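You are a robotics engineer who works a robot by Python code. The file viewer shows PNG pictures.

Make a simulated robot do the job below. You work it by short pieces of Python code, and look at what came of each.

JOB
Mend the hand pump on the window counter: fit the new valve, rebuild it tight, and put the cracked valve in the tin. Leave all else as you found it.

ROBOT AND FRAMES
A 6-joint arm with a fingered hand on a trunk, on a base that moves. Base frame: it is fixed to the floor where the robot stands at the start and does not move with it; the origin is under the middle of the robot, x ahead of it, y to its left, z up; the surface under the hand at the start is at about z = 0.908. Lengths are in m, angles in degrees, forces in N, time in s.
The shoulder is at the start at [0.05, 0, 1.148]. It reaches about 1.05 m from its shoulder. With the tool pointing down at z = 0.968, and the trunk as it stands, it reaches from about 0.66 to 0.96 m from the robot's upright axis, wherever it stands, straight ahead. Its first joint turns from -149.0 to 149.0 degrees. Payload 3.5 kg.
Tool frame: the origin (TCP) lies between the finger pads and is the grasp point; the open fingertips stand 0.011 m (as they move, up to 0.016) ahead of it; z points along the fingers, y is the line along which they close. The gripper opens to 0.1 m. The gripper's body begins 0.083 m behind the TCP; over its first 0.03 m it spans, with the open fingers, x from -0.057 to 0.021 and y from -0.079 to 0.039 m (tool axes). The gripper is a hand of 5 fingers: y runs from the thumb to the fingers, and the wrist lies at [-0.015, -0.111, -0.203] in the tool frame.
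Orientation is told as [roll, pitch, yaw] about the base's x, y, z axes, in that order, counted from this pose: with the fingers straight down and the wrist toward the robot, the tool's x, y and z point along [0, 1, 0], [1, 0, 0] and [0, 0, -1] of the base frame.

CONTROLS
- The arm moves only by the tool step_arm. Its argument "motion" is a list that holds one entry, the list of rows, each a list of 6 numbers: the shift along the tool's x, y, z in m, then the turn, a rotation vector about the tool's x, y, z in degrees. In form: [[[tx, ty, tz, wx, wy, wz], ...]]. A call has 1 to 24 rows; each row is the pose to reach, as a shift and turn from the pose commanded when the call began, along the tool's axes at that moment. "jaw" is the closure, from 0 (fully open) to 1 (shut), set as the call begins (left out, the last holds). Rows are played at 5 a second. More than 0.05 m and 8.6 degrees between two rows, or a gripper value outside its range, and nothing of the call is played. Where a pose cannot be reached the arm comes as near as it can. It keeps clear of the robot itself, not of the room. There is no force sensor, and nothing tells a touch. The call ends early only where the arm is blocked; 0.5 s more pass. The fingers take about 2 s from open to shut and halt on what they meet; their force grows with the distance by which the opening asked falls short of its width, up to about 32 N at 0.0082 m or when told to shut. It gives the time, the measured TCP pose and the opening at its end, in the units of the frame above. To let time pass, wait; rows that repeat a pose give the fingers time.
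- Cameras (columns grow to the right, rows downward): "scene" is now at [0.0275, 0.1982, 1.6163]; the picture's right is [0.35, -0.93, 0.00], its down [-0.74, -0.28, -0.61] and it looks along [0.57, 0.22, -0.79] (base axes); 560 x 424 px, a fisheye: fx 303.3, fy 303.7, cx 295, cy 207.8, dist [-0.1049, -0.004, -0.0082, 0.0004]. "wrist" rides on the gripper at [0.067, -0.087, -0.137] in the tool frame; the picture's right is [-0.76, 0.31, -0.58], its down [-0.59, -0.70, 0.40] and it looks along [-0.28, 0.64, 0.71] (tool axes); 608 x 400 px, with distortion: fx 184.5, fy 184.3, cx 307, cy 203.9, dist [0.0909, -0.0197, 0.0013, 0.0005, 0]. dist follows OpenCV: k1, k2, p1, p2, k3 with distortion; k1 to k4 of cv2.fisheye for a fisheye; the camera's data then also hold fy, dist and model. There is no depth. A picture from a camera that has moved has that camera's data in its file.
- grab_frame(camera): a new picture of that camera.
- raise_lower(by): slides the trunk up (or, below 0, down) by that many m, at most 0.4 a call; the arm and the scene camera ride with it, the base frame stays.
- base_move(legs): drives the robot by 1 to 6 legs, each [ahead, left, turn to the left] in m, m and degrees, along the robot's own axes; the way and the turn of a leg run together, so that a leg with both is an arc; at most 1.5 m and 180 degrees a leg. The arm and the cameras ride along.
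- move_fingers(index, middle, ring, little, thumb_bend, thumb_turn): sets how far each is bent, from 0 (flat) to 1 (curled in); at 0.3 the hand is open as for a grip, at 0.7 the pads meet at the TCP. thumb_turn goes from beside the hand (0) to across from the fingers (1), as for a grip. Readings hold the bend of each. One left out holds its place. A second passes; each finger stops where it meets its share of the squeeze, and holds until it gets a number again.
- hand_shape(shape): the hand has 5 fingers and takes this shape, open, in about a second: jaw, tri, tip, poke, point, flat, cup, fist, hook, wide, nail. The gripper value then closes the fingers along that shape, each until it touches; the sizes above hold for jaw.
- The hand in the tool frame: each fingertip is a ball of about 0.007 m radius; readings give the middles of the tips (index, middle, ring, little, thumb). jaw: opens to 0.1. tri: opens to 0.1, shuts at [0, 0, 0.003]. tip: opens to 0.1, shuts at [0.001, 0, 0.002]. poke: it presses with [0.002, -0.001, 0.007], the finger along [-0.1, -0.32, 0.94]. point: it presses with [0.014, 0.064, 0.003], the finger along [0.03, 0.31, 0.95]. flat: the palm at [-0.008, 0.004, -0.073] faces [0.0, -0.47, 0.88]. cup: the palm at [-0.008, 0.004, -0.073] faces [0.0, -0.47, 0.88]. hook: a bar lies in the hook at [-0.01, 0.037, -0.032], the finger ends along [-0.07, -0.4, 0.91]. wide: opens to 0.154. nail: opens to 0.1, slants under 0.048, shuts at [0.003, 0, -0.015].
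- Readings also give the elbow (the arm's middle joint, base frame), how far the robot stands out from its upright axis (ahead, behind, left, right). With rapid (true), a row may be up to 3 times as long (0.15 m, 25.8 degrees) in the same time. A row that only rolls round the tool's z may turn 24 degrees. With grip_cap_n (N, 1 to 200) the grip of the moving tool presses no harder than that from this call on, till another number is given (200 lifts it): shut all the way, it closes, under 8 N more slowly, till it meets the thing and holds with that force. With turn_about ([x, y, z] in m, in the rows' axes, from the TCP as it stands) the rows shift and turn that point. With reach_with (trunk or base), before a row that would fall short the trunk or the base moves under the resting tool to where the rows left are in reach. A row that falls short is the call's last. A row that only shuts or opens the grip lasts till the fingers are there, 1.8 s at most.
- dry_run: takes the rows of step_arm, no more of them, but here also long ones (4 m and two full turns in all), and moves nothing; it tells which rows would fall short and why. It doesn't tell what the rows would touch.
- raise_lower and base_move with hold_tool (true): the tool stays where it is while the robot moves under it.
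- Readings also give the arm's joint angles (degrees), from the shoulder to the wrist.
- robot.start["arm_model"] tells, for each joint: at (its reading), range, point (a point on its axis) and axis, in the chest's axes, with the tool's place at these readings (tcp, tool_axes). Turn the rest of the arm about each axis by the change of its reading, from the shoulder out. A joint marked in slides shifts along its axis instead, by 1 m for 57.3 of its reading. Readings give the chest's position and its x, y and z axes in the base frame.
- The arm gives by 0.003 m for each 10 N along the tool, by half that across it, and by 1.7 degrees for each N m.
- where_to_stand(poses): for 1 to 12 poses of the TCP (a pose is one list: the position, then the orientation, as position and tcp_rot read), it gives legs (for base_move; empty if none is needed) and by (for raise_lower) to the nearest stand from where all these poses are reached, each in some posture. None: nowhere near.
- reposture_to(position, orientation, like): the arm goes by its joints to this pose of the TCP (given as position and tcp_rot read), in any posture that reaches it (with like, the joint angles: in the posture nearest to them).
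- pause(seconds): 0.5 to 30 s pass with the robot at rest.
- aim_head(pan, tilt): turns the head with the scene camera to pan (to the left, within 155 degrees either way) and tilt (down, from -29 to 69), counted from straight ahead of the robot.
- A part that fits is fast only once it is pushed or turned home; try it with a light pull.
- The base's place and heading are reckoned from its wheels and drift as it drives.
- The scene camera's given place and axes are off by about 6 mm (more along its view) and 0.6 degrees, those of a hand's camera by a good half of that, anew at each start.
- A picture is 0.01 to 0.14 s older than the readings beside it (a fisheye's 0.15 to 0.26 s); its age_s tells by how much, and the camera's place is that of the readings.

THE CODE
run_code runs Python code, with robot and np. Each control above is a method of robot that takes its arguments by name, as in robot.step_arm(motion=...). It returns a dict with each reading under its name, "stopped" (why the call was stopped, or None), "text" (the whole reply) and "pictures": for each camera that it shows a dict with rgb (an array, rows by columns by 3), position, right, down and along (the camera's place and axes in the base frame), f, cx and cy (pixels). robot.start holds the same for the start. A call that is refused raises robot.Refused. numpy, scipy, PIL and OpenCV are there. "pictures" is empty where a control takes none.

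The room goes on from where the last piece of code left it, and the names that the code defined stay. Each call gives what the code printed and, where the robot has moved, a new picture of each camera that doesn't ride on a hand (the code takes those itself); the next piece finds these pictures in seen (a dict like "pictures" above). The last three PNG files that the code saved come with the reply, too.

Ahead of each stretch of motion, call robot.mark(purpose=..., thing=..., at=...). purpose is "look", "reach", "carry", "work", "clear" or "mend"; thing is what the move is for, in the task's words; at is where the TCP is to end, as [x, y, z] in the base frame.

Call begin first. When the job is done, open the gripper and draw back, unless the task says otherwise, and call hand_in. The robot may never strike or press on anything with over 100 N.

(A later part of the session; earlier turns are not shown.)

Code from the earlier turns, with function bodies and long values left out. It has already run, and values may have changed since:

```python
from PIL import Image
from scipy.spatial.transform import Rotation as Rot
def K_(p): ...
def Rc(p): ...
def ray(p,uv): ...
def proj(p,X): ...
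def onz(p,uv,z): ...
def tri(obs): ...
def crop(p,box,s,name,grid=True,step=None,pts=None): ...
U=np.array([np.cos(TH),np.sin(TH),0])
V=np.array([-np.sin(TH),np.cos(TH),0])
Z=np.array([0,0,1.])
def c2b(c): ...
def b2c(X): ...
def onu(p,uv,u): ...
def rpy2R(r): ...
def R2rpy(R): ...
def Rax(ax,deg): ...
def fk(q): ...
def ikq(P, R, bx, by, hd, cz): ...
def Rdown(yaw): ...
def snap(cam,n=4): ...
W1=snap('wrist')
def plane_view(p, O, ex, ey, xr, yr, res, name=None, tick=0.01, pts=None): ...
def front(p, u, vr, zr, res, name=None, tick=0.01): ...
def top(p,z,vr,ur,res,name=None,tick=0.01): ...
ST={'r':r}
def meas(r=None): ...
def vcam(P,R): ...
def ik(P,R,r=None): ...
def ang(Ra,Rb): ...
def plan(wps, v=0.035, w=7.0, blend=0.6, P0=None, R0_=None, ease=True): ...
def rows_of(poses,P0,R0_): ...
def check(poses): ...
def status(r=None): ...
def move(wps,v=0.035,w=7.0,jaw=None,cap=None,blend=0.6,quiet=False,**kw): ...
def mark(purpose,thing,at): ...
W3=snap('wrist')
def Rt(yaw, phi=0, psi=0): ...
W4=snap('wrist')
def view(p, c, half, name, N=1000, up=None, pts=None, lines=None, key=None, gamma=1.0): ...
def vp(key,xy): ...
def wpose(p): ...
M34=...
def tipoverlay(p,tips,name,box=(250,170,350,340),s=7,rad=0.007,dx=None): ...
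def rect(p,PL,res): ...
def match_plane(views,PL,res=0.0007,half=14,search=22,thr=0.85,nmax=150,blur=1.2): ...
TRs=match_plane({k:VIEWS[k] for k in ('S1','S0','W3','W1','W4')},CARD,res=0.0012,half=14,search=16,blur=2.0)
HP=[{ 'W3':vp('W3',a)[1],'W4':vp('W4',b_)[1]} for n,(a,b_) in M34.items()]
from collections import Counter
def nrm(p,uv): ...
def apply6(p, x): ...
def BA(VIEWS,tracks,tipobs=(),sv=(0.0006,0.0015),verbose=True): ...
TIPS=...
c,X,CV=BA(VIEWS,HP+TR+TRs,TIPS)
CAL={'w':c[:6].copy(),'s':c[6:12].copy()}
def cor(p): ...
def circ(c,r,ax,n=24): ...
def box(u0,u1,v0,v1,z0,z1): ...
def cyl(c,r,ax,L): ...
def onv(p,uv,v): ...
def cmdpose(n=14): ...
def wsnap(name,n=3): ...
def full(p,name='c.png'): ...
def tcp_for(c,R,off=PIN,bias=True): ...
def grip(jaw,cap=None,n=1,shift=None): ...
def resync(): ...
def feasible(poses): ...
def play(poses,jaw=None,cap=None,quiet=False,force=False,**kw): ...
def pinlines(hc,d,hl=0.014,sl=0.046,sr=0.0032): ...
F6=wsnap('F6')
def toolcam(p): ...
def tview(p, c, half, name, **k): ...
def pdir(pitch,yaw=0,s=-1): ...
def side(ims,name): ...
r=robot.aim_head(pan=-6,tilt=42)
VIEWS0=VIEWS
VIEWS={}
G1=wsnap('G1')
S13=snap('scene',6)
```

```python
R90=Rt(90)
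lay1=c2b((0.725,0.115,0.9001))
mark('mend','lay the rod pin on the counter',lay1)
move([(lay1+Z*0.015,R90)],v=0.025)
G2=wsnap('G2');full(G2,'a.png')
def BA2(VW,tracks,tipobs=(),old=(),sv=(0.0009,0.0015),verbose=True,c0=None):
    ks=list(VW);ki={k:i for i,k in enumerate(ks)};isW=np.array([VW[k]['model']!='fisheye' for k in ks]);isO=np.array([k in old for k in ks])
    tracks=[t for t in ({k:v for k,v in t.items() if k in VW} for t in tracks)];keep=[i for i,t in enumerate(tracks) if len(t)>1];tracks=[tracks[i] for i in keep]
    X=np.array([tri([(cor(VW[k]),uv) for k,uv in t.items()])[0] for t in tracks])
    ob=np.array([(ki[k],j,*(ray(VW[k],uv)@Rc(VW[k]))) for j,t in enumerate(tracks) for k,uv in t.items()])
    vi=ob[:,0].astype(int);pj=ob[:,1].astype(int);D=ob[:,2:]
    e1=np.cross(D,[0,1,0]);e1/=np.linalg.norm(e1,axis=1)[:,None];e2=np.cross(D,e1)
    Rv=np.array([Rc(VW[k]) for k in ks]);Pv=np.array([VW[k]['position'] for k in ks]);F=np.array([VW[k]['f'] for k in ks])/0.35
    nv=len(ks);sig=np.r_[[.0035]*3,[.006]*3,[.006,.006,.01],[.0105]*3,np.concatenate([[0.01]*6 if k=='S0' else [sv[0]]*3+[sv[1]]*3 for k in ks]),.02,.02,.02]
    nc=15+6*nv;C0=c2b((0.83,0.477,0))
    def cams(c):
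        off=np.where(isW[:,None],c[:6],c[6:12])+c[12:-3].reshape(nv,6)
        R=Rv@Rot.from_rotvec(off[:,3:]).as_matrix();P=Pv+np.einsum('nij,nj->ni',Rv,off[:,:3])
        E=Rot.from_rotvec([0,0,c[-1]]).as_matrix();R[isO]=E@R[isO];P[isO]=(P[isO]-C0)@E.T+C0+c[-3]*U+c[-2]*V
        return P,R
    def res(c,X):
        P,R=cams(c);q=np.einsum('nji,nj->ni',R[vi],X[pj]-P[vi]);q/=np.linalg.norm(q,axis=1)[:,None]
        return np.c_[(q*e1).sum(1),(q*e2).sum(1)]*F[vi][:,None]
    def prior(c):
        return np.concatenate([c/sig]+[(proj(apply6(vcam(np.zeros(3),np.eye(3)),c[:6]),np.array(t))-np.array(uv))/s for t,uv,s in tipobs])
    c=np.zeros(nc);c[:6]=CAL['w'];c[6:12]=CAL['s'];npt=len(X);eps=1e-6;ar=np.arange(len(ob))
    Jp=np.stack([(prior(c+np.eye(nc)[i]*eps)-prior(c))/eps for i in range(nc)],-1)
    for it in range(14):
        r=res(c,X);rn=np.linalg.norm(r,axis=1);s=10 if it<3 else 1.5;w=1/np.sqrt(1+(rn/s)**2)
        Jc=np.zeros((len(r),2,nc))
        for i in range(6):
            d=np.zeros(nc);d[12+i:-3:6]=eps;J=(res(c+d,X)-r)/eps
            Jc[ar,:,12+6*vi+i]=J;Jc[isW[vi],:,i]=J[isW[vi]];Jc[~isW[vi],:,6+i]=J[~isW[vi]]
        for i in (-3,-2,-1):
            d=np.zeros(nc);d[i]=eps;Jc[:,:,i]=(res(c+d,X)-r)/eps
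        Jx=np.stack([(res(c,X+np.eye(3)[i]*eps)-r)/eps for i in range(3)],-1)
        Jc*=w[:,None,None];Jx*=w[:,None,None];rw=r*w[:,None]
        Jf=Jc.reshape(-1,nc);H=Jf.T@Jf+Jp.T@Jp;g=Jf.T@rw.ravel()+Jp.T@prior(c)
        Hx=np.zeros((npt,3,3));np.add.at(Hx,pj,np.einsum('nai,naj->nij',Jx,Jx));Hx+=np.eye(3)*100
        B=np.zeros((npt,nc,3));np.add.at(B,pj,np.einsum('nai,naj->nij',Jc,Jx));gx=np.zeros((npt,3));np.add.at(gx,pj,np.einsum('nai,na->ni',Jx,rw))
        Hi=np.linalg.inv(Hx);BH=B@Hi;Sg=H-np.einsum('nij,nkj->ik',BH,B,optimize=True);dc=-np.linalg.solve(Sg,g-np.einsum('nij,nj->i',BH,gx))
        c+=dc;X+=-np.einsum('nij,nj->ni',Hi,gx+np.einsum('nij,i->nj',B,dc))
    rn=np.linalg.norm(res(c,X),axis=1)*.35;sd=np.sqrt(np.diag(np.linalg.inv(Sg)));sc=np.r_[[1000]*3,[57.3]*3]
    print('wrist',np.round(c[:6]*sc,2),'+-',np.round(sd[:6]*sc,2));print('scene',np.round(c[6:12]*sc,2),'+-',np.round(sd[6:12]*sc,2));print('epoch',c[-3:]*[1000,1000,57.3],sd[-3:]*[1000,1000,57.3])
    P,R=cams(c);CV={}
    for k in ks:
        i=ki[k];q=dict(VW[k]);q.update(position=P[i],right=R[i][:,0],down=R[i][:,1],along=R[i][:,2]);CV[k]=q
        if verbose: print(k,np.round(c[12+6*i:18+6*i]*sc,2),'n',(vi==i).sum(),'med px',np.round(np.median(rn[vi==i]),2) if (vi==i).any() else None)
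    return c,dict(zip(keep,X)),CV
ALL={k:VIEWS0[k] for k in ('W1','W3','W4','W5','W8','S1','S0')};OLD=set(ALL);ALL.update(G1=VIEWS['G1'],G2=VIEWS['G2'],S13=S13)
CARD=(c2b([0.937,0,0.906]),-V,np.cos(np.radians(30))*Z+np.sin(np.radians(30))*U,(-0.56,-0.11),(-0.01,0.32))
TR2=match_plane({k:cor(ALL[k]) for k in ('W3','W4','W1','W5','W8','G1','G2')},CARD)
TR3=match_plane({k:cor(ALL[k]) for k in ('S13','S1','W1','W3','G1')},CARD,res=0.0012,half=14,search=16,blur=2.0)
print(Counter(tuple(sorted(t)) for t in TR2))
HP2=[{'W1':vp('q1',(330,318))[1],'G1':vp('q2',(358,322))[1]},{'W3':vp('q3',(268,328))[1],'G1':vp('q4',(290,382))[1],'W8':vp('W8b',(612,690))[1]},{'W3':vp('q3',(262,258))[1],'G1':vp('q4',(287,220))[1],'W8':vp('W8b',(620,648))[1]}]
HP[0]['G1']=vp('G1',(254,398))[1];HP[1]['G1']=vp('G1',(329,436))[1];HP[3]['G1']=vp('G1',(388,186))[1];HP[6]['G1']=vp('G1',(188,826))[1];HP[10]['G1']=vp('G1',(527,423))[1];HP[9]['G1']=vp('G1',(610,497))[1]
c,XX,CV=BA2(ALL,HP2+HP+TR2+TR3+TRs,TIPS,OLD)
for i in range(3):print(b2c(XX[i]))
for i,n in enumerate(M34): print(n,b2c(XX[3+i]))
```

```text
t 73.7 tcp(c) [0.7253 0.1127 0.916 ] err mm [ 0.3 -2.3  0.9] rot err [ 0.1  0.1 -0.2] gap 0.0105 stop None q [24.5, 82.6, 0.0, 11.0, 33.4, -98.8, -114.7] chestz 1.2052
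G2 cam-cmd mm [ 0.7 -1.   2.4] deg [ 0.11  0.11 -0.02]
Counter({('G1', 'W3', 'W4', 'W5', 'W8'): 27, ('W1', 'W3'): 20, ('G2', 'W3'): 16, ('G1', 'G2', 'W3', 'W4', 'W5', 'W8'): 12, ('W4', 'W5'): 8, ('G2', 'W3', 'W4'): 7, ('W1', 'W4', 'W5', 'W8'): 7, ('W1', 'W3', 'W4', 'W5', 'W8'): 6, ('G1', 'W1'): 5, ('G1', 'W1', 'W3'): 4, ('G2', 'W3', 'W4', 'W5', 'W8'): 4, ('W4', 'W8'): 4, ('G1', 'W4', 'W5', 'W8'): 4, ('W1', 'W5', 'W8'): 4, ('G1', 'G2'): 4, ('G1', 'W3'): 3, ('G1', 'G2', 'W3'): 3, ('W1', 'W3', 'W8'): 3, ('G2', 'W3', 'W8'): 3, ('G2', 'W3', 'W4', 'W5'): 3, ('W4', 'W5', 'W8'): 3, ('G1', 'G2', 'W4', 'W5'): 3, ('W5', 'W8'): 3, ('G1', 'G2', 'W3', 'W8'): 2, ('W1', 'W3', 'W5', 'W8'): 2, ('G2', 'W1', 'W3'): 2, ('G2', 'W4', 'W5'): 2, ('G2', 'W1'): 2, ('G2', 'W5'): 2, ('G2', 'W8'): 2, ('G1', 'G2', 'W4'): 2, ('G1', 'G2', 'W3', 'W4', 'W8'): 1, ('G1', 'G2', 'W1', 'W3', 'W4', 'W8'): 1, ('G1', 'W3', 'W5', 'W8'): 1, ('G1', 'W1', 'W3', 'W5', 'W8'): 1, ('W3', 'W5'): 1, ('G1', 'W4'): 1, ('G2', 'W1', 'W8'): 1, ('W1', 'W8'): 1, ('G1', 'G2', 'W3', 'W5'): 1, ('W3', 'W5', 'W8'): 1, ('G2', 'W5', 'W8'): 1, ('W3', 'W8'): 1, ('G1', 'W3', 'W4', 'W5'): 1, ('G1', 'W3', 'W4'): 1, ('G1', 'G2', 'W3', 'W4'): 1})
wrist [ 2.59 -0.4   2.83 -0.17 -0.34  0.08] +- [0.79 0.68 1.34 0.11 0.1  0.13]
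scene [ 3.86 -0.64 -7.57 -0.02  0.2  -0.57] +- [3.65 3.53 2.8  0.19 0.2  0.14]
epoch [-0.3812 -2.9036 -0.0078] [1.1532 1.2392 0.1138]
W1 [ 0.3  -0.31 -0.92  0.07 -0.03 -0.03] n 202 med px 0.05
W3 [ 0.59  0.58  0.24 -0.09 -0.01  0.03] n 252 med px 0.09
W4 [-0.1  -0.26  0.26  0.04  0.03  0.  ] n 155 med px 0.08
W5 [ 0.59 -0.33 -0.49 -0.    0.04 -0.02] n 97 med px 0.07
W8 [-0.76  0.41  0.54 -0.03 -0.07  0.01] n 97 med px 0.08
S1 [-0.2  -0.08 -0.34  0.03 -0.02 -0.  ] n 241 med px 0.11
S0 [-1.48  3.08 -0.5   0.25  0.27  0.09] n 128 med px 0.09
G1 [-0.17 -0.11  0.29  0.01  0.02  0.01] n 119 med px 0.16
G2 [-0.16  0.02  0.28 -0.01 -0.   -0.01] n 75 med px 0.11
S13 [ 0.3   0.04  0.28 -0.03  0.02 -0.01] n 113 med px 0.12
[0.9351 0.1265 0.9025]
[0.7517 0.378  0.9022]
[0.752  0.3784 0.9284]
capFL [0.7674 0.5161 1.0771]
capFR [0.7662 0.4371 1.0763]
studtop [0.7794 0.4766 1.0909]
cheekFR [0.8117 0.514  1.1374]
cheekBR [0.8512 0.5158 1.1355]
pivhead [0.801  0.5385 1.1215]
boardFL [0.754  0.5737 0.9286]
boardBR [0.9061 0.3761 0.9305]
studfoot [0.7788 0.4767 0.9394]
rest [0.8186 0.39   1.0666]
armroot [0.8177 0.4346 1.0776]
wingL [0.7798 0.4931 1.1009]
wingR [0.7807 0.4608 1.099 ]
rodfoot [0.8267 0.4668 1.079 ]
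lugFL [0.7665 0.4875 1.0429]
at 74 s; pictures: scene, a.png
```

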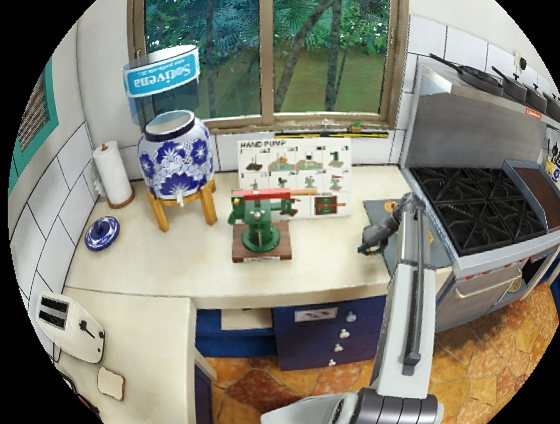

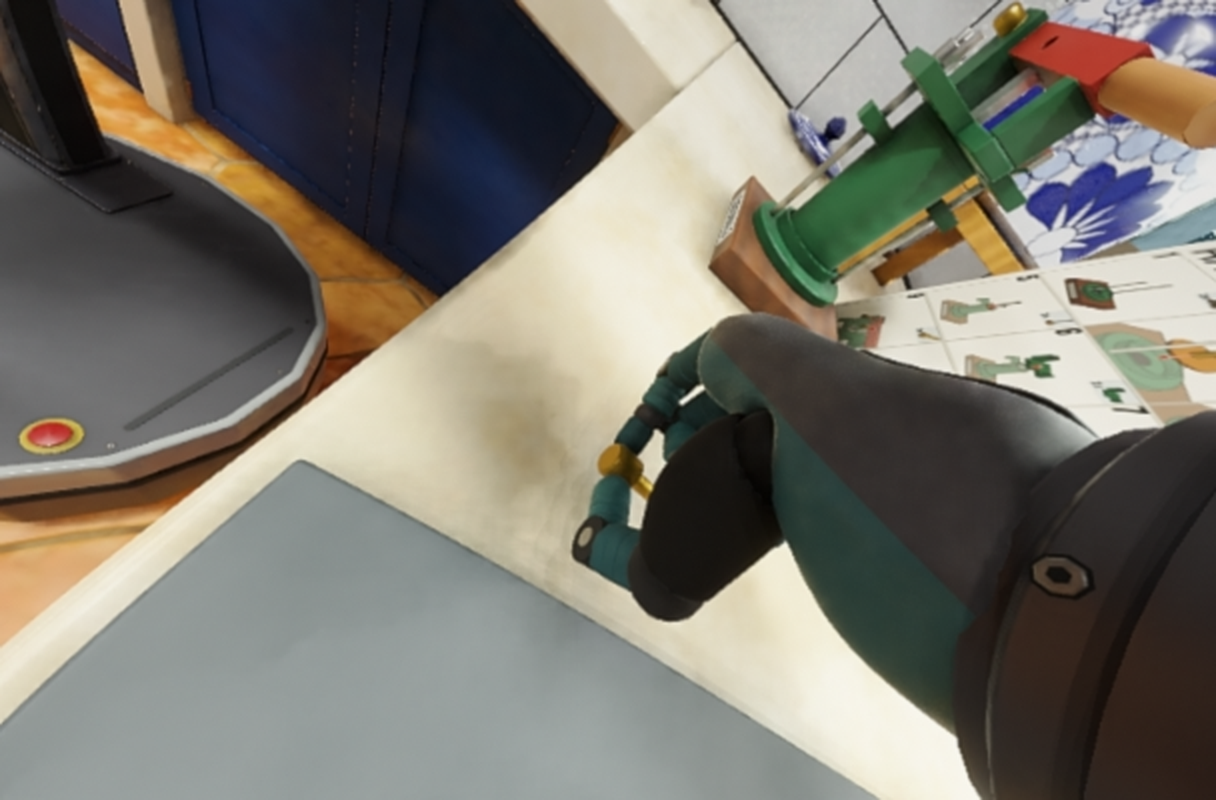

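```python
CAL={'w':c[:6].copy(),'s':c[6:12].copy()}
def tipviews(lst,name,N=330):
    ims=[]
    for p,t in lst:
        q=toolcam(p);t=np.array(t);ims.append(tview(p,t,0.014,None,N=N,gamma=0.7,lines=[circ(t,0.007,t-q['position'])],pts=[t]))
    n=4;o=Image.new('RGB',(N*n,N*((len(ims)+n-1)//n)))
    for i,im in enumerate(ims):o.paste(im,(N*(i%n),N*(i//n)))
    o.save(name)
V0=VIEWS0
tipviews([(W1,(0.006,0.056,0)),(W1,(-0.011,0.057,0.004)),(W1,(-0.028,0.058,0)),(W1,(0,-0.058,0.003)),(W3,(0.001,0.0546,0.0006)),(W4,(0.0002,0.027,0.0039)),(W4,(0.0001,-0.0281,0.0029)),(V0['F2'],(0.0031,0.021,-0.0139)),(V0['F2'],(0.0018,-0.0211,-0.0147)),(V0['F1'],(0.0031,0.021,-0.0139)),(V0['F1'],(0.0018,-0.0211,-0.0147)),(G2,(0.003,-0.0137,-0.015))],'a.png')
FL=(0*Z,-V,U,(-0.75,-0.1),(0.2,0.75))
side([plane_view(cor(V0[k]),*FL,0.0013,None,None) for k in ('F1','F2','F6')],'b.png')
```

```text
at 74 s; pictures: a.png, b.png
```

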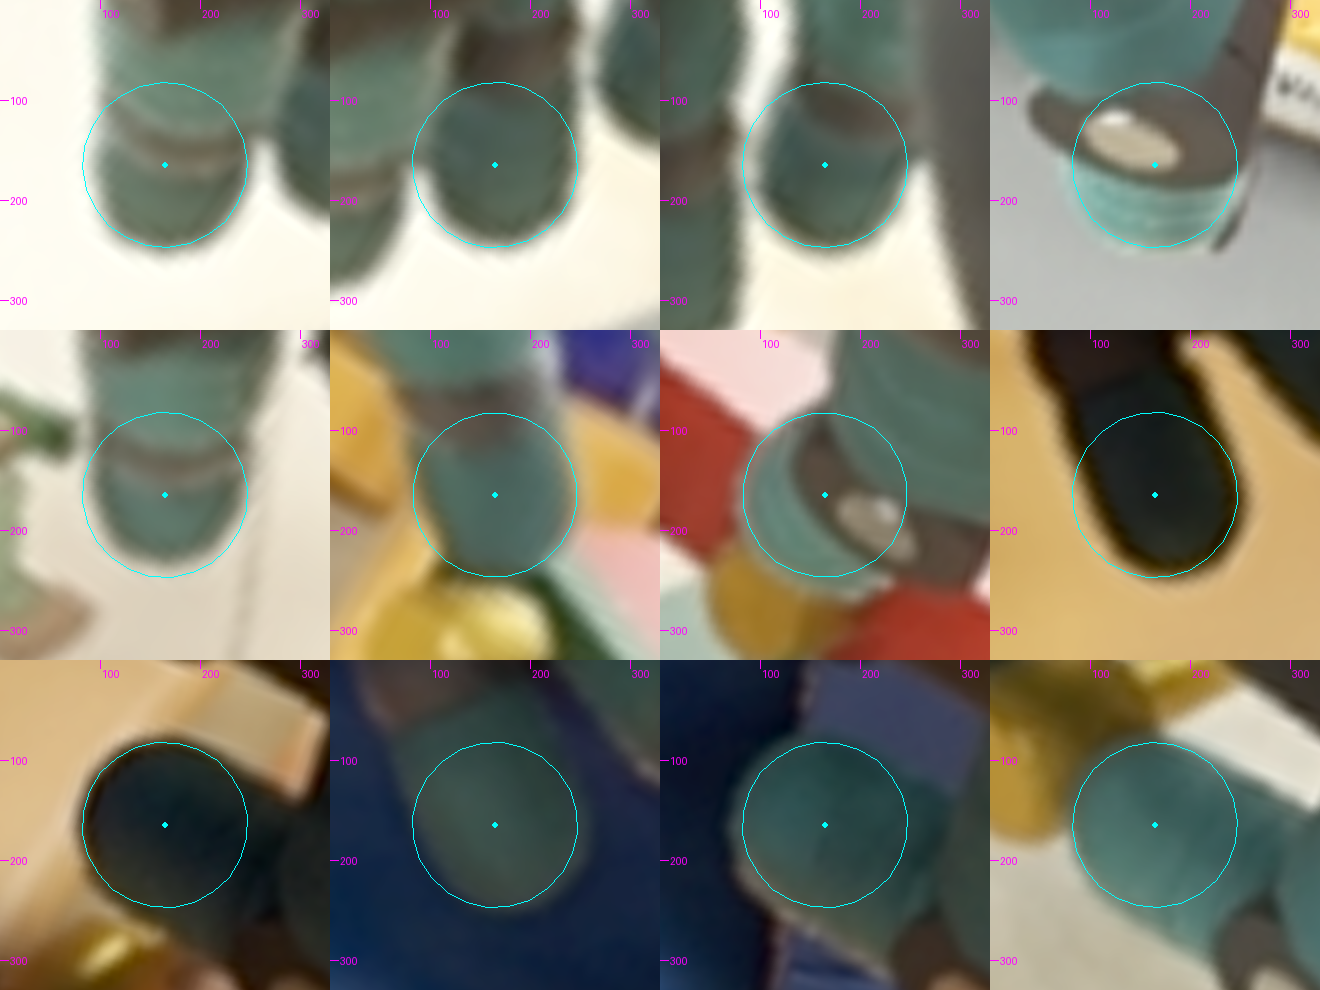

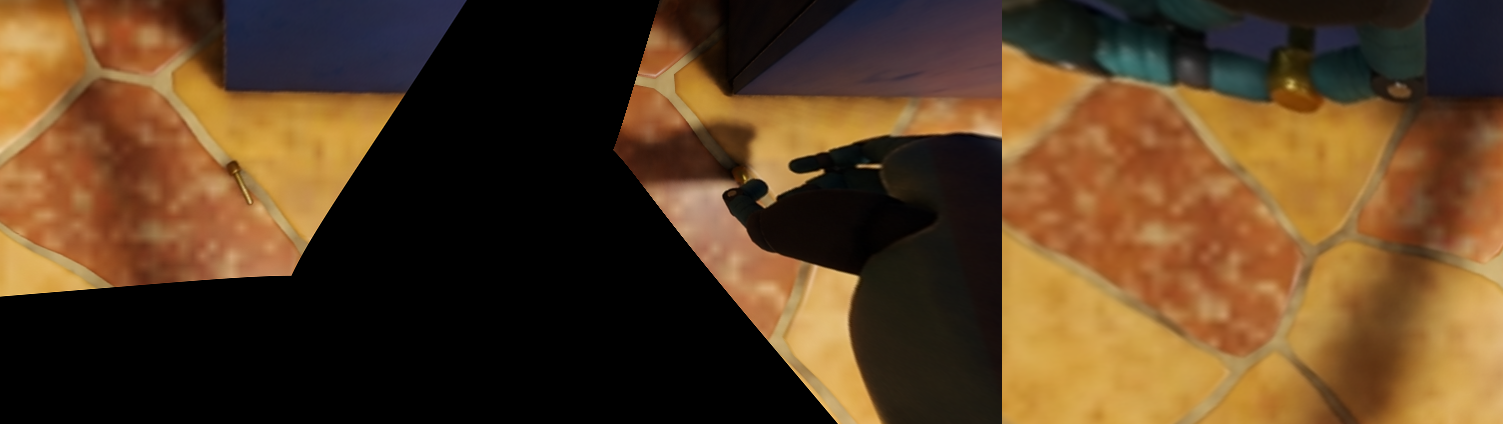

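```python
FV={k:V0[k] for k in ('F1','F2','F3','F5','F6')}
TRF=match_plane({k:cor(p) for k,p in FV.items()},FL,res=0.001,half=22,search=8,thr=0.88,blur=2.0,nmax=200)
TRF=[t for t in TRF if ('F1' in t or 'F6' in t)]
def okfloor(t):
    X_,e=tri([(cor(FV[k]),uv) for k,uv in t.items()]);x=b2c(X_);return abs(x[2])<0.02 and np.abs(e).max()<2.5 and not (x[0]>0.6 and x[1]<0.49)
TRF=[t for t in TRF if okfloor(t)];print(Counter(tuple(sorted(t)) for t in TRF))
ALL.update(FV)
TIPS+=[((0.0031,0.021,-0.0139),proj(toolcam(W1),(0.0031,0.021,-0.0139)),1.5)]
c,XX,CV=BA2(ALL,HP2+HP+TRF+TR2+TR3+TRs,TIPS,OLD)
zf=np.array([b2c(XX[len(HP2)+len(HP)+i]) for i in range(len(TRF))]);print(np.percentile(zf[:,2],[10,25,50,75,90]))
for i in range(3):print(b2c(XX[i]))
```

```text
Counter({('F1', 'F6'): 27, ('F2', 'F5', 'F6'): 1, ('F1', 'F2', 'F3', 'F5'): 1, ('F2', 'F3', 'F5', 'F6'): 1})
wrist [ 2.61 -0.43  1.36 -0.17 -0.35  0.01] +- [0.7  0.61 1.08 0.1  0.09 0.12]
scene [ 4.53 -0.65 -6.54 -0.    0.23 -0.62] +- [3.64 3.51 2.73 0.19 0.2  0.13]
epoch [-0.2001 -3.678  -0.0187] [1.0766 1.199  0.1135]
W1 [ 0.65 -0.15 -0.8   0.06 -0.01 -0.03] n 202 med px 0.05
W3 [ 0.47  0.8   0.48 -0.09 -0.01  0.03] n 252 med px 0.09
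W4 [-0.03 -0.35  0.34  0.05  0.03  0.01] n 155 med px 0.08
W5 [ 0.68 -0.49 -0.51  0.    0.04 -0.02] n 97 med px 0.07
W8 [-0.67  0.38  0.62 -0.02 -0.06  0.  ] n 97 med px 0.08
S1 [-0.32 -0.05 -0.41  0.03 -0.03 -0.01] n 241 med px 0.11
S0 [-1.73  2.9  -0.62  0.26  0.25  0.08] n 128 med px 0.09
G1 [-0.17 -0.22  0.35  0.01  0.02  0.02] n 119 med px 0.16
G2 [-0.1  -0.07  0.2  -0.01  0.01 -0.01] n 75 med px 0.11
S13 [ 0.44  0.01  0.36 -0.03  0.03 -0.01] n 113 med px 0.12
F1 [-0.36  0.35 -0.34 -0.03 -0.05 -0.02] n 28 med px 0.08
F2 [-0.46 -0.12  0.51  0.03 -0.03 -0.01] n 3 med px 0.09
F3 [ 0.39  0.34 -0.51 -0.03  0.02  0.02] n 2 med px 0.17
F5 [-0.21 -0.43 -0.22  0.02 -0.01 -0.01] n 3 med px 0.08
F6 [ 0.22 -0.07 -0.05  0.    0.03  0.02] n 29 med px 0.09
[-0.0025 -0.0014 -0.0007  0.0012  0.0018]
[0.9337 0.1256 0.9045]
[0.7507 0.3763 0.9039]
[0.751  0.3768 0.9299]
at 74 s; pictures: none, as the robot has not moved
```

```python
CAL={'w':c[:6].copy(),'s':c[6:12].copy()};H=0.9045
lay1=c2b((0.725,0.115,0.8968))
move([(lay1,None)],v=0.007);print(ST['r']['fingertips'])
G3=wsnap('G3')
mark('clear','rod pin',lay1+Z*0.05)
grip(0.72)
G4=wsnap('G4')
side([tview(G2,(0,0,-0.015),0.03,None,N=450),tview(G3,(0,0,-0.015),0.03,None,N=450),tview(G4,(0,0,-0.015),0.03,None,N=450)],'a.png')
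```

```text
t 74.8 tcp(c) [0.7246 0.1141 0.898 ] err mm [-0.4 -0.9  1.2] rot err [ 0.1  0.1 -0.2] gap 0.0105 stop None q [24.5, 81.0, 0.0, 11.1, 33.3, -97.4, -115.6] chestz 1.2052
[[0.0035, 0.0138, -0.0158], [-0.0088, -0.0141, -0.0464], [-0.0233, -0.0187, -0.0535], [-0.032, -0.0171, -0.0613], [0.0019, -0.0147, -0.0155]]
G3 cam-cmd mm [-0.4  0.6  1.9] deg [ 0.16  0.1  -0.02]
t 76.5 tcp(c) [0.7246 0.1144 0.8983] err mm [-0.4 -0.6  1.5] rot err [ 0.   0.1 -0.2] gap 0.0275 stop None q [24.5, 81.0, 0.0, 11.1, 33.3, -97.4, -115.6] chestz 1.2052
tips [[0.0033, 0.0221, -0.013], [-0.0073, -0.0119, -0.0333], [-0.0233, -0.0167, -0.0417], [-0.0328, -0.0158, -0.049], [0.0019, -0.0207, -0.0149]] bend [0.7, 0.92, 0.94, 0.96, 0.48, 1.0]
G4 cam-cmd mm [-0.4  0.9  2.1] deg [ 0.12  0.09 -0.03]
at 77 s; pictures: scene, a.png
```

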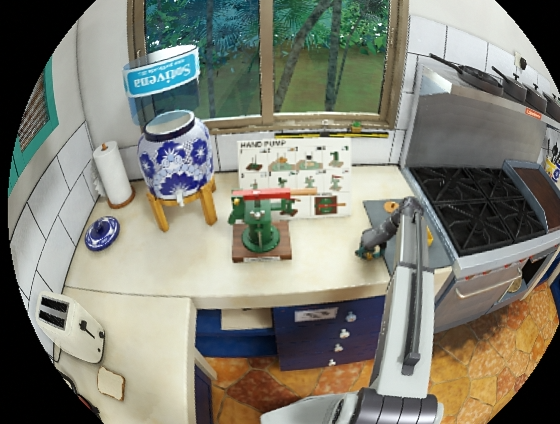

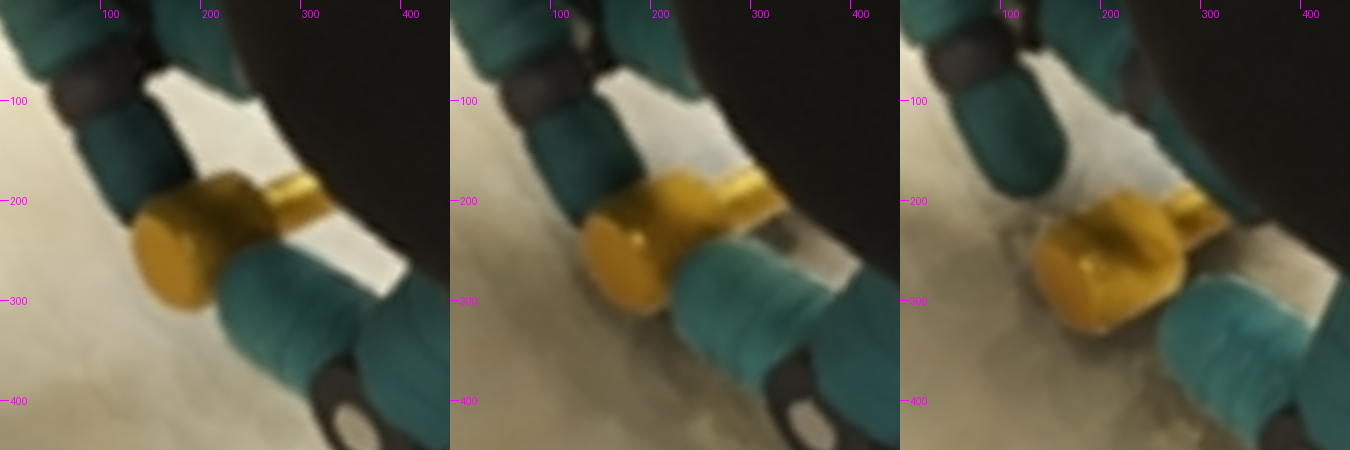

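```python
Rq=Rt(-90,20)
pre=c2b((0.785,0.536,1.155))
mark('reach','pivot pin of the pump lever',pre)
ps=plan([(lay1+Z*0.04,R90,0.02),(c2b((0.735,0.20,1.06)),Rt(55)),(c2b((0.75,0.34,1.18)),Rt(0,5)),(c2b((0.765,0.48,1.19)),Rt(-65,15)),(pre,Rq)],v=0.04,w=8.0);print(check(ps))
play(ps)
G5=wsnap('G5');full(G5,'a.png')
view(G5,(0.825,0.50,1.11),0.08,'b.png',key='G5')
```

```text
rows 26; pan -33..25 lift 82..109 slide 1.6..11.4 r4 -44..37 pitch -104..-66 r6 -115..120
t 83.0 tcp(c) [0.7835 0.5373 1.1549] err mm [-1.5  1.3 -0.1] rot err [-0.2  0.  -0.2] gap 0.0281 stop None q [-33.5, 101.5, 0.0, 11.5, -42.4, -104.2, 119.7] chestz 1.2058
G5 cam-cmd mm [-1.   0.2  1.1] deg [-0.3   0.04 -0.16]
at 83 s; pictures: scene, a.png, b.png
```

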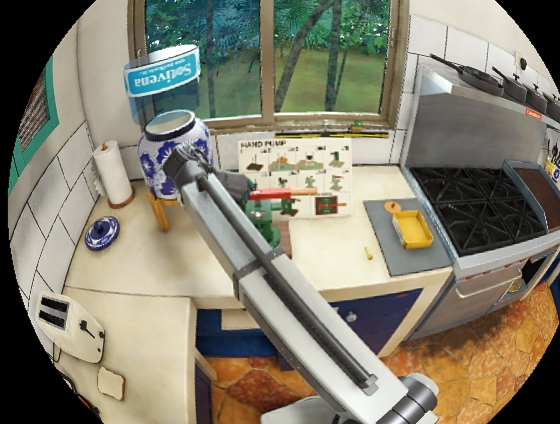

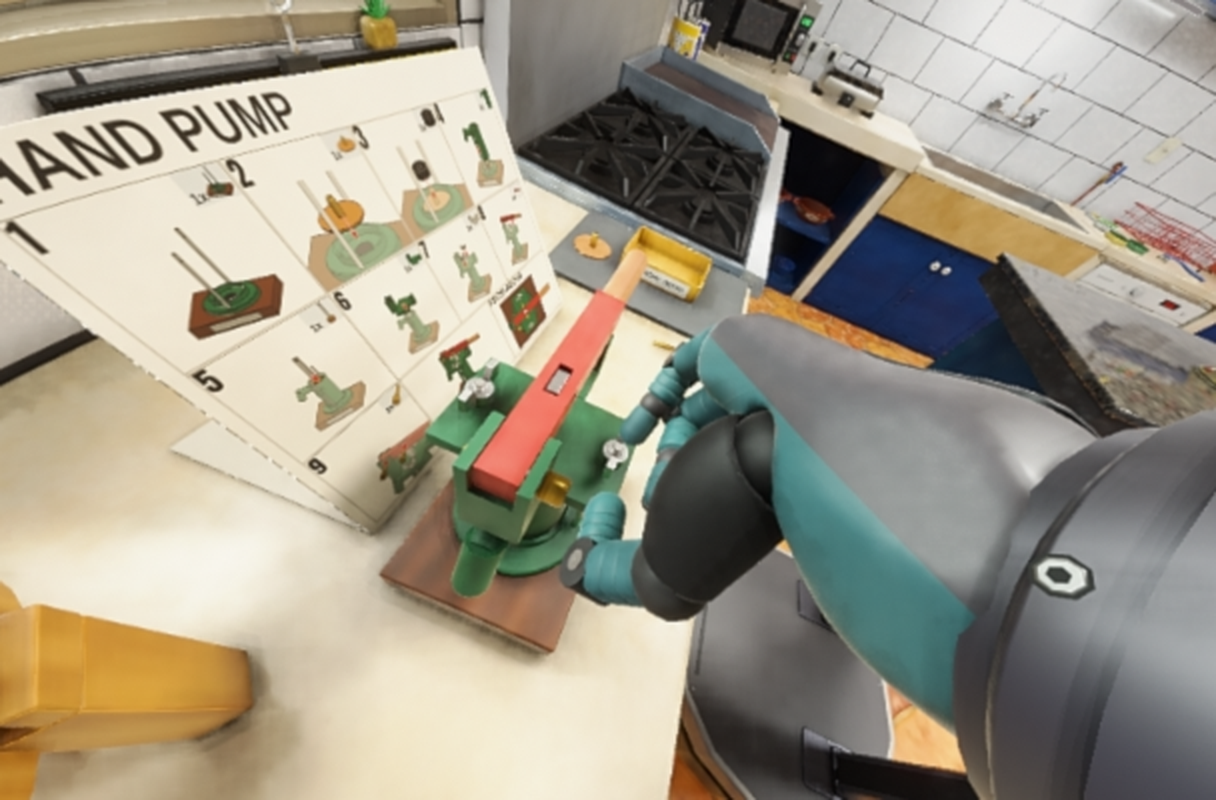

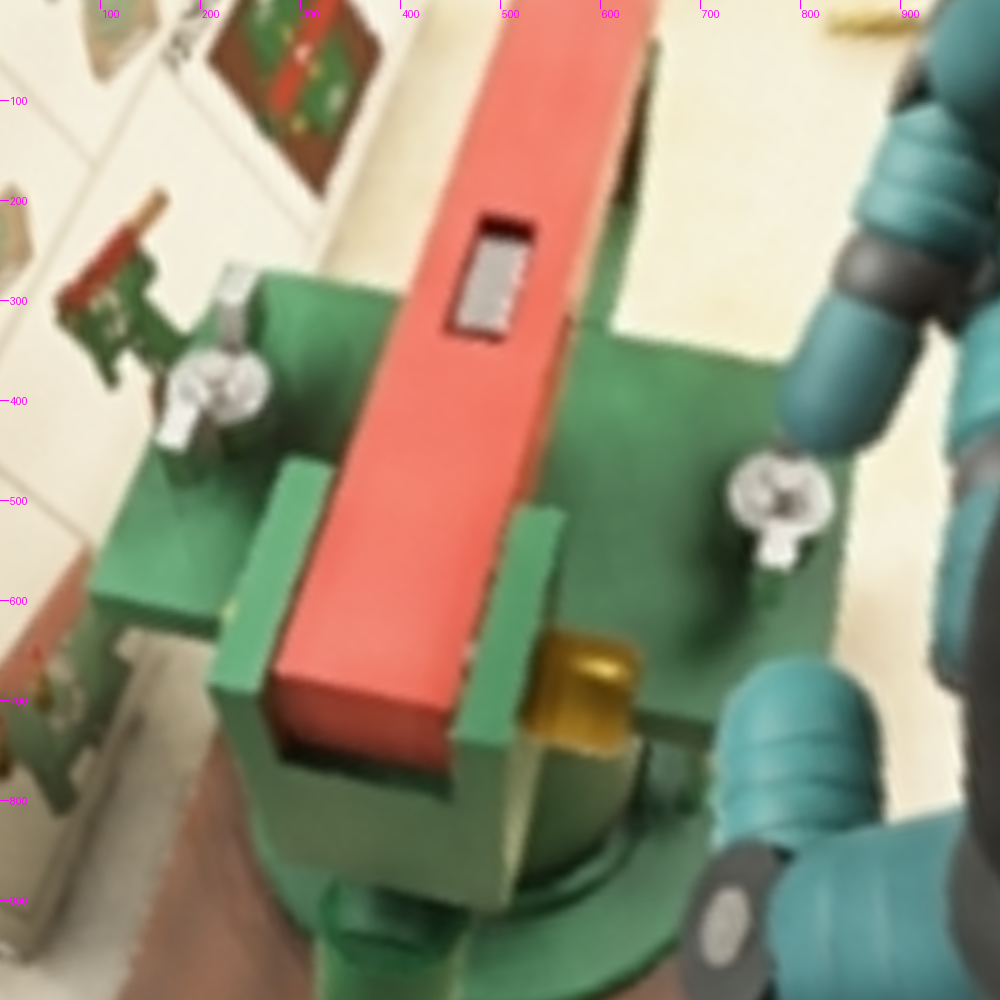

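```python
ALL['G5']=VIEWS['G5']
TR4=match_plane({'G5':G5,**{k:CV[k] for k in ('W3','W4','W1','W8','G2')}},CARD,search=10);TR4=[t for t in TR4 if 'G5' in t];print(len(TR4))
HP[4]['G5']=vp('G5',(285,457))[1];HP[2]['G5']=vp('G5',(780,497))[1]
c,XX,CV=BA2(ALL,HP2+HP+TRF+TR2+TR3+TRs+TR4,TIPS,OLD)
CAL={'w':c[:6].copy(),'s':c[6:12].copy()}
for i in range(3):print(b2c(XX[i]))
for i,n in enumerate(M34): print(n,b2c(XX[3+i]))
PM=dict(u=0.8305,v=0.4745,yaw=0.5)
def pp(x,y,z):
    a=np.radians(PM['yaw']);return np.array([PM['u']+x*np.cos(a)-y*np.sin(a),PM['v']+x*np.sin(a)+y*np.cos(a),z])
def PLs(L): return [[pp(*x) for x in l] for l in L]
def model():
    L=box(-0.0655,0.0655,-0.039,0.039,1.068,1.078)+box(-0.0195,0.0195,0.039,0.073,1.078,1.1355)+box(-0.012,0.012,-0.09,0.070,1.1115,1.1345)
    L+=cyl((-0.0335,0.06,1.1225),0.007,(1,0,0),0.014)+[circ((-0.012,0,1.1225),0.004,(1,0,0))]+[circ((s*0.052,0,1.090),0.009,(0,0,1)) for s in (-1,1)]
    return PLs(L)
view(CV['G5'],(0.825,0.50,1.11),0.08,'a.png',key='G5',lines=model());view(CV['W3'],(0.825,0.49,1.11),0.08,'b.png',key='W3',lines=model());view(CV['G1'],(0.825,0.48,1.10),0.09,'c.png',key='G1',lines=model())
```

```text
170
wrist [ 2.84 -0.23  1.81 -0.16 -0.35  0.08] +- [0.63 0.48 0.88 0.07 0.07 0.09]
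scene [ 4.21 -0.79 -7.86 -0.    0.22 -0.55] +- [3.56 3.48 2.2  0.19 0.19 0.11]
epoch [ 0.3678 -3.0531 -0.0853] [0.8319 0.8092 0.0894]
W1 [ 0.49 -0.09 -0.71  0.06 -0.02 -0.03] n 297 med px 0.04
W3 [ 0.59  0.65  0.33 -0.09 -0.02  0.03] n 343 med px 0.08
W4 [ 0.01 -0.42  0.3   0.04  0.04  0.02] n 205 med px 0.07
W5 [ 0.66 -0.42 -0.47  0.    0.05 -0.02] n 97 med px 0.06
W8 [-0.65  0.4   0.61 -0.03 -0.07 -0.  ] n 145 med px 0.07
S1 [-0.22 -0.05 -0.4   0.02 -0.02 -0.02] n 241 med px 0.11
S0 [-1.64  3.1  -0.74  0.24  0.26  0.08] n 128 med px 0.09
G1 [-0.15 -0.1   0.45  0.01  0.03  0.05] n 119 med px 0.16
G2 [-0.03  0.17  0.44 -0.02  0.01 -0.  ] n 121 med px 0.08
S13 [ 0.32  0.01  0.35 -0.03  0.02  0.  ] n 113 med px 0.12
F1 [-0.42  0.44 -0.38 -0.04 -0.05 -0.03] n 28 med px 0.08
F2 [-0.49 -0.05  0.52  0.03 -0.03 -0.01] n 3 med px 0.1
F3 [ 0.39  0.23 -0.62 -0.03  0.02  0.02] n 2 med px 0.19
F5 [-0.23 -0.45 -0.26  0.02 -0.01 -0.01] n 3 med px 0.09
F6 [ 0.18 -0.05 -0.05  0.    0.03  0.02] n 29 med px 0.09
G5 [ 0.44 -0.06 -0.09  0.04  0.01 -0.03] n 172 med px 0.04
[0.9347 0.1258 0.9035]
[0.7518 0.3774 0.9031]
[0.7521 0.3778 0.9293]
capFL [0.7676 0.5155 1.0779]
capFR [0.7663 0.4365 1.077 ]
studtop [0.7796 0.4763 1.0914]
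cheekFR [0.8119 0.5133 1.1382]
cheekBR [0.8519 0.5153 1.1362]
pivhead [0.8012 0.5378 1.1223]
boardFL [0.7542 0.5731 0.9296]
boardBR [0.9061 0.3755 0.9313]
studfoot [0.779  0.4761 0.9402]
rest [0.8187 0.3895 1.0673]
armroot [0.8178 0.434  1.0784]
wingL [0.78   0.4925 1.1017]
wingR [0.7808 0.4602 1.0997]
rodfoot [0.8268 0.4662 1.0797]
lugFL [0.7667 0.4869 1.0437]
at 83 s; pictures: a.png, b.png, c.png
```

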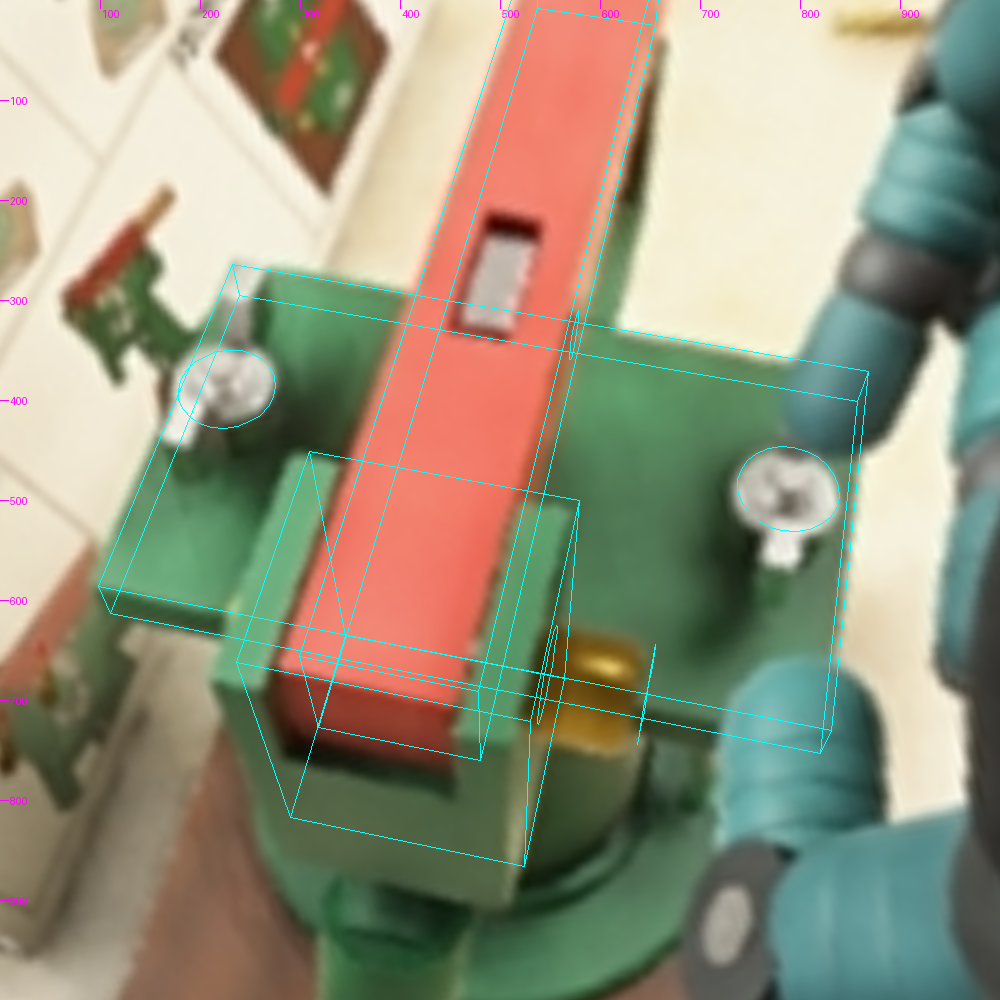

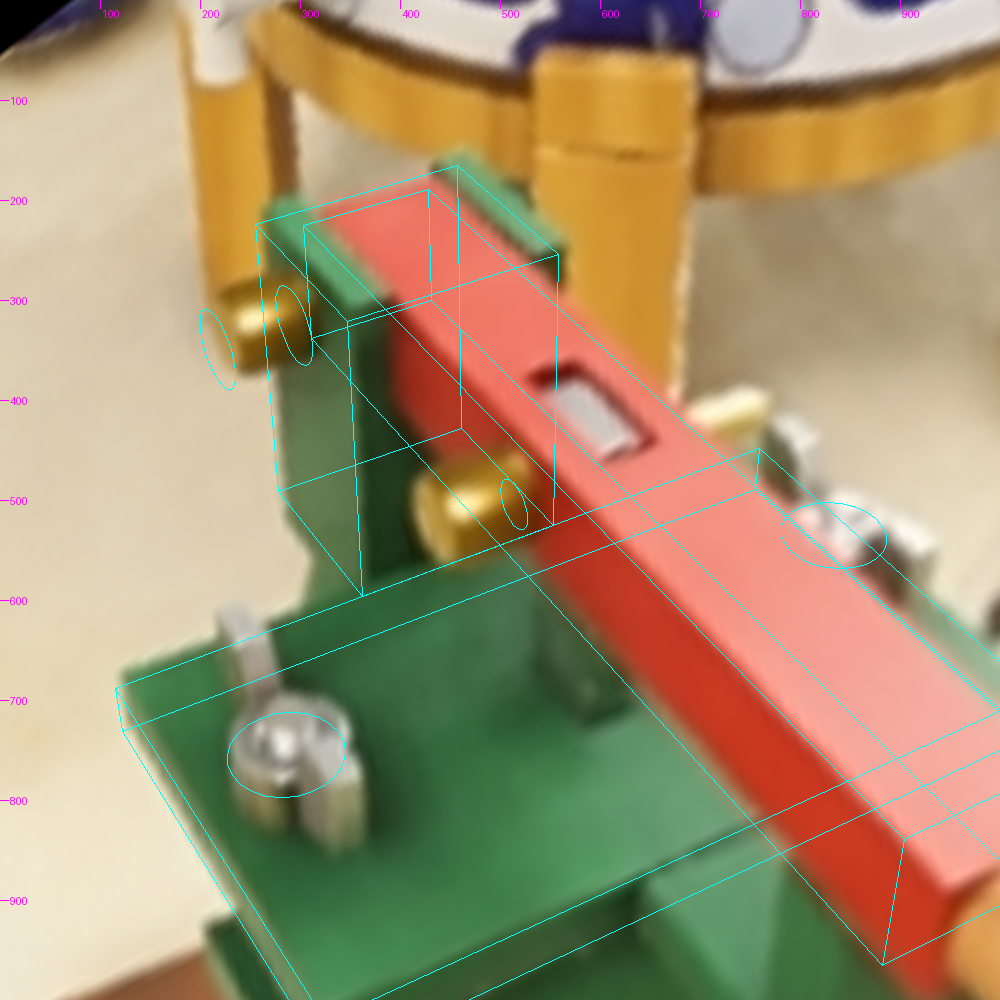

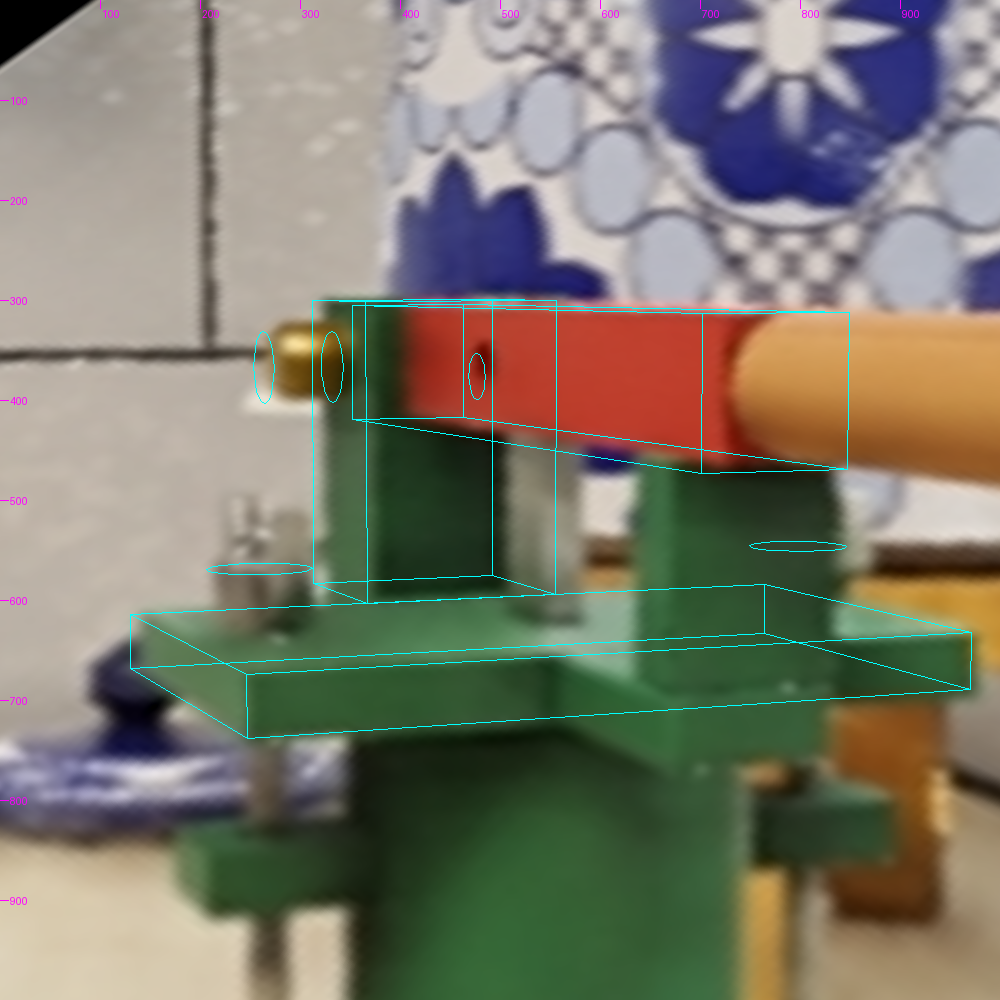

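```python
def T3(**k):
    X_,e=tri([vp(a,b_) for a,b_ in k.items()]);return b2c(X_),np.abs(e).max()
for n,k in dict(cFR=dict(G5=(570,513),W3=(365,312)),cBR=dict(G5=(288,458),W3=(568,245)),cBL=dict(G5=(215,683),W3=(467,152)),cFL=dict(G5=(507,742),W3=(268,207),G1=(327,297)),piv=dict(G5=(638,698),W3=(228,333),G1=(280,360)),
  sRB=dict(G5=(487,212),W3=(657,442)),sRF=dict(G5=(542,220),W3=(603,462)),sLB=dict(G5=(455,332),W3=(572,360)),sLF=dict(G5=(510,341),W3=(527,377)),studB=dict(G5=(226,385),W3=(832,520)),studF=dict(G5=(786,495),W3=(285,740)),levLB=dict(G5=(279,673),W3=(437,178)),levLF=dict(G5=(458,706),W3=(315,207)),redRF=dict(W3=(945,890),G1=(735,312))).items(): print(n,*T3(**k))
print('hole',b2c(onv(*vp('G1',(484,363)),0.4765)),b2c(onu(*vp('G1',(484,363)),0.8205)))
print('capBL',b2c(onz(*vp('G5',(97,595)),1.078)))
print('lever end',b2c(onu(*vp('G1',(484,363)),0.8205)))
```

```text
cFR [0.813  0.5148 1.135 ] 1.2
cBR [0.8524 0.5155 1.1355] 0.1
cBL [0.8521 0.5508 1.1356] 0.7
cFL [0.8137 0.5506 1.136 ] 0.9
piv [0.7989 0.5354 1.124 ] 1.0
sRB [0.8357 0.4629 1.1352] 0.1
sRF [0.8265 0.4628 1.1352] 0.0
sLB [0.8354 0.4872 1.1349] 0.5
sLF [0.8271 0.4869 1.1348] 0.7
studB [0.8822 0.4759 1.0926] 0.1
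studF [0.779  0.4761 1.0909] 0.2
levLB [0.8444 0.5472 1.1344] 0.4
levLF [0.8205 0.5471 1.1356] 0.6
redRF [0.8193 0.3758 1.1345] 0.7
hole [0.8206 0.4765 1.1248] [0.8205 0.4762 1.1248]
capBL [0.8953 0.5157 1.078 ]
lever end [0.8205 0.4762 1.1248]
at 83 s; pictures: none, as the robot has not moved
```

```python
def true_tcp(q):
    t=apply6(vcam(np.zeros(3),np.eye(3)),CAL['w']);R=Rc(q)@Rc(t).T;return q['position']-R@t['position'],R
def offs(q):
    P,R=true_tcp(q);return P-q['cmd'][0],R@q['cmd'][1].T
for k in ('G1','G2','G5','W5','W8'):
    dP,dR=offs(CV[k]);print(k,b2c(dP)*1000,b2c(np.degrees(Rot.from_matrix(dR).as_rotvec())))
PM.update(u=0.8313,v=0.4757,yaw=-0.1)
NAIL=np.array([0.003,0,-0.0153])
BQ=offs(CV['G5'])[0]
g2=c2b((0.8042,0.5356,1.124))-Rq@NAIL-BQ;print(b2c(g2))
mark('reach','pivot pin of the pump lever',g2)
move([(g2-Rq[:,2]*0.018,Rq),(g2,Rq,0.009)],v=0.02)
G6=wsnap('G6');print(ST['r']['fingertips'])
Lq=cyl((0.799,0.5356,1.124),0.007,(1,0,0),0.014)
view(G6,(0.81,0.535,1.124),0.045,'a.png',key='G6',lines=Lq)
```

```text
G1 [0.7503 1.2387 0.5354] [ 0.0922 -0.1085  0.1541]
G2 [ 0.9929 -0.8698  2.0465] [ 0.1025  0.0921 -0.0357]
G5 [-1.4056  0.0092  1.4138] [-0.3435  0.0586 -0.1348]
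W5 [ 1.6429 -1.6677  0.5712] [0.0199 0.2078 0.2211]
W8 [ 1.5103 -2.0753  0.3871] [0.0476 0.0335 0.1593]
[0.808  0.5356 1.1072]
t 84.3 tcp(c) [0.8072 0.5356 1.1073] err mm [-0.8  0.   0.1] rot err [-0.1  0.  -0.1] gap 0.0282 stop None q [-32.2, 97.3, 0.0, 12.2, -41.8, -100.2, 121.6] chestz 1.2058
G6 cam-cmd mm [-0.2 -0.6  2. ] deg [-0.33  0.08  0.06]
[[0.0033, 0.0221, -0.013], [-0.0075, -0.0118, -0.0317], [-0.0236, -0.0167, -0.0409], [-0.0328, -0.0158, -0.049], [0.0024, -0.022, -0.0162]]
at 84 s; pictures: scene, a.png
```

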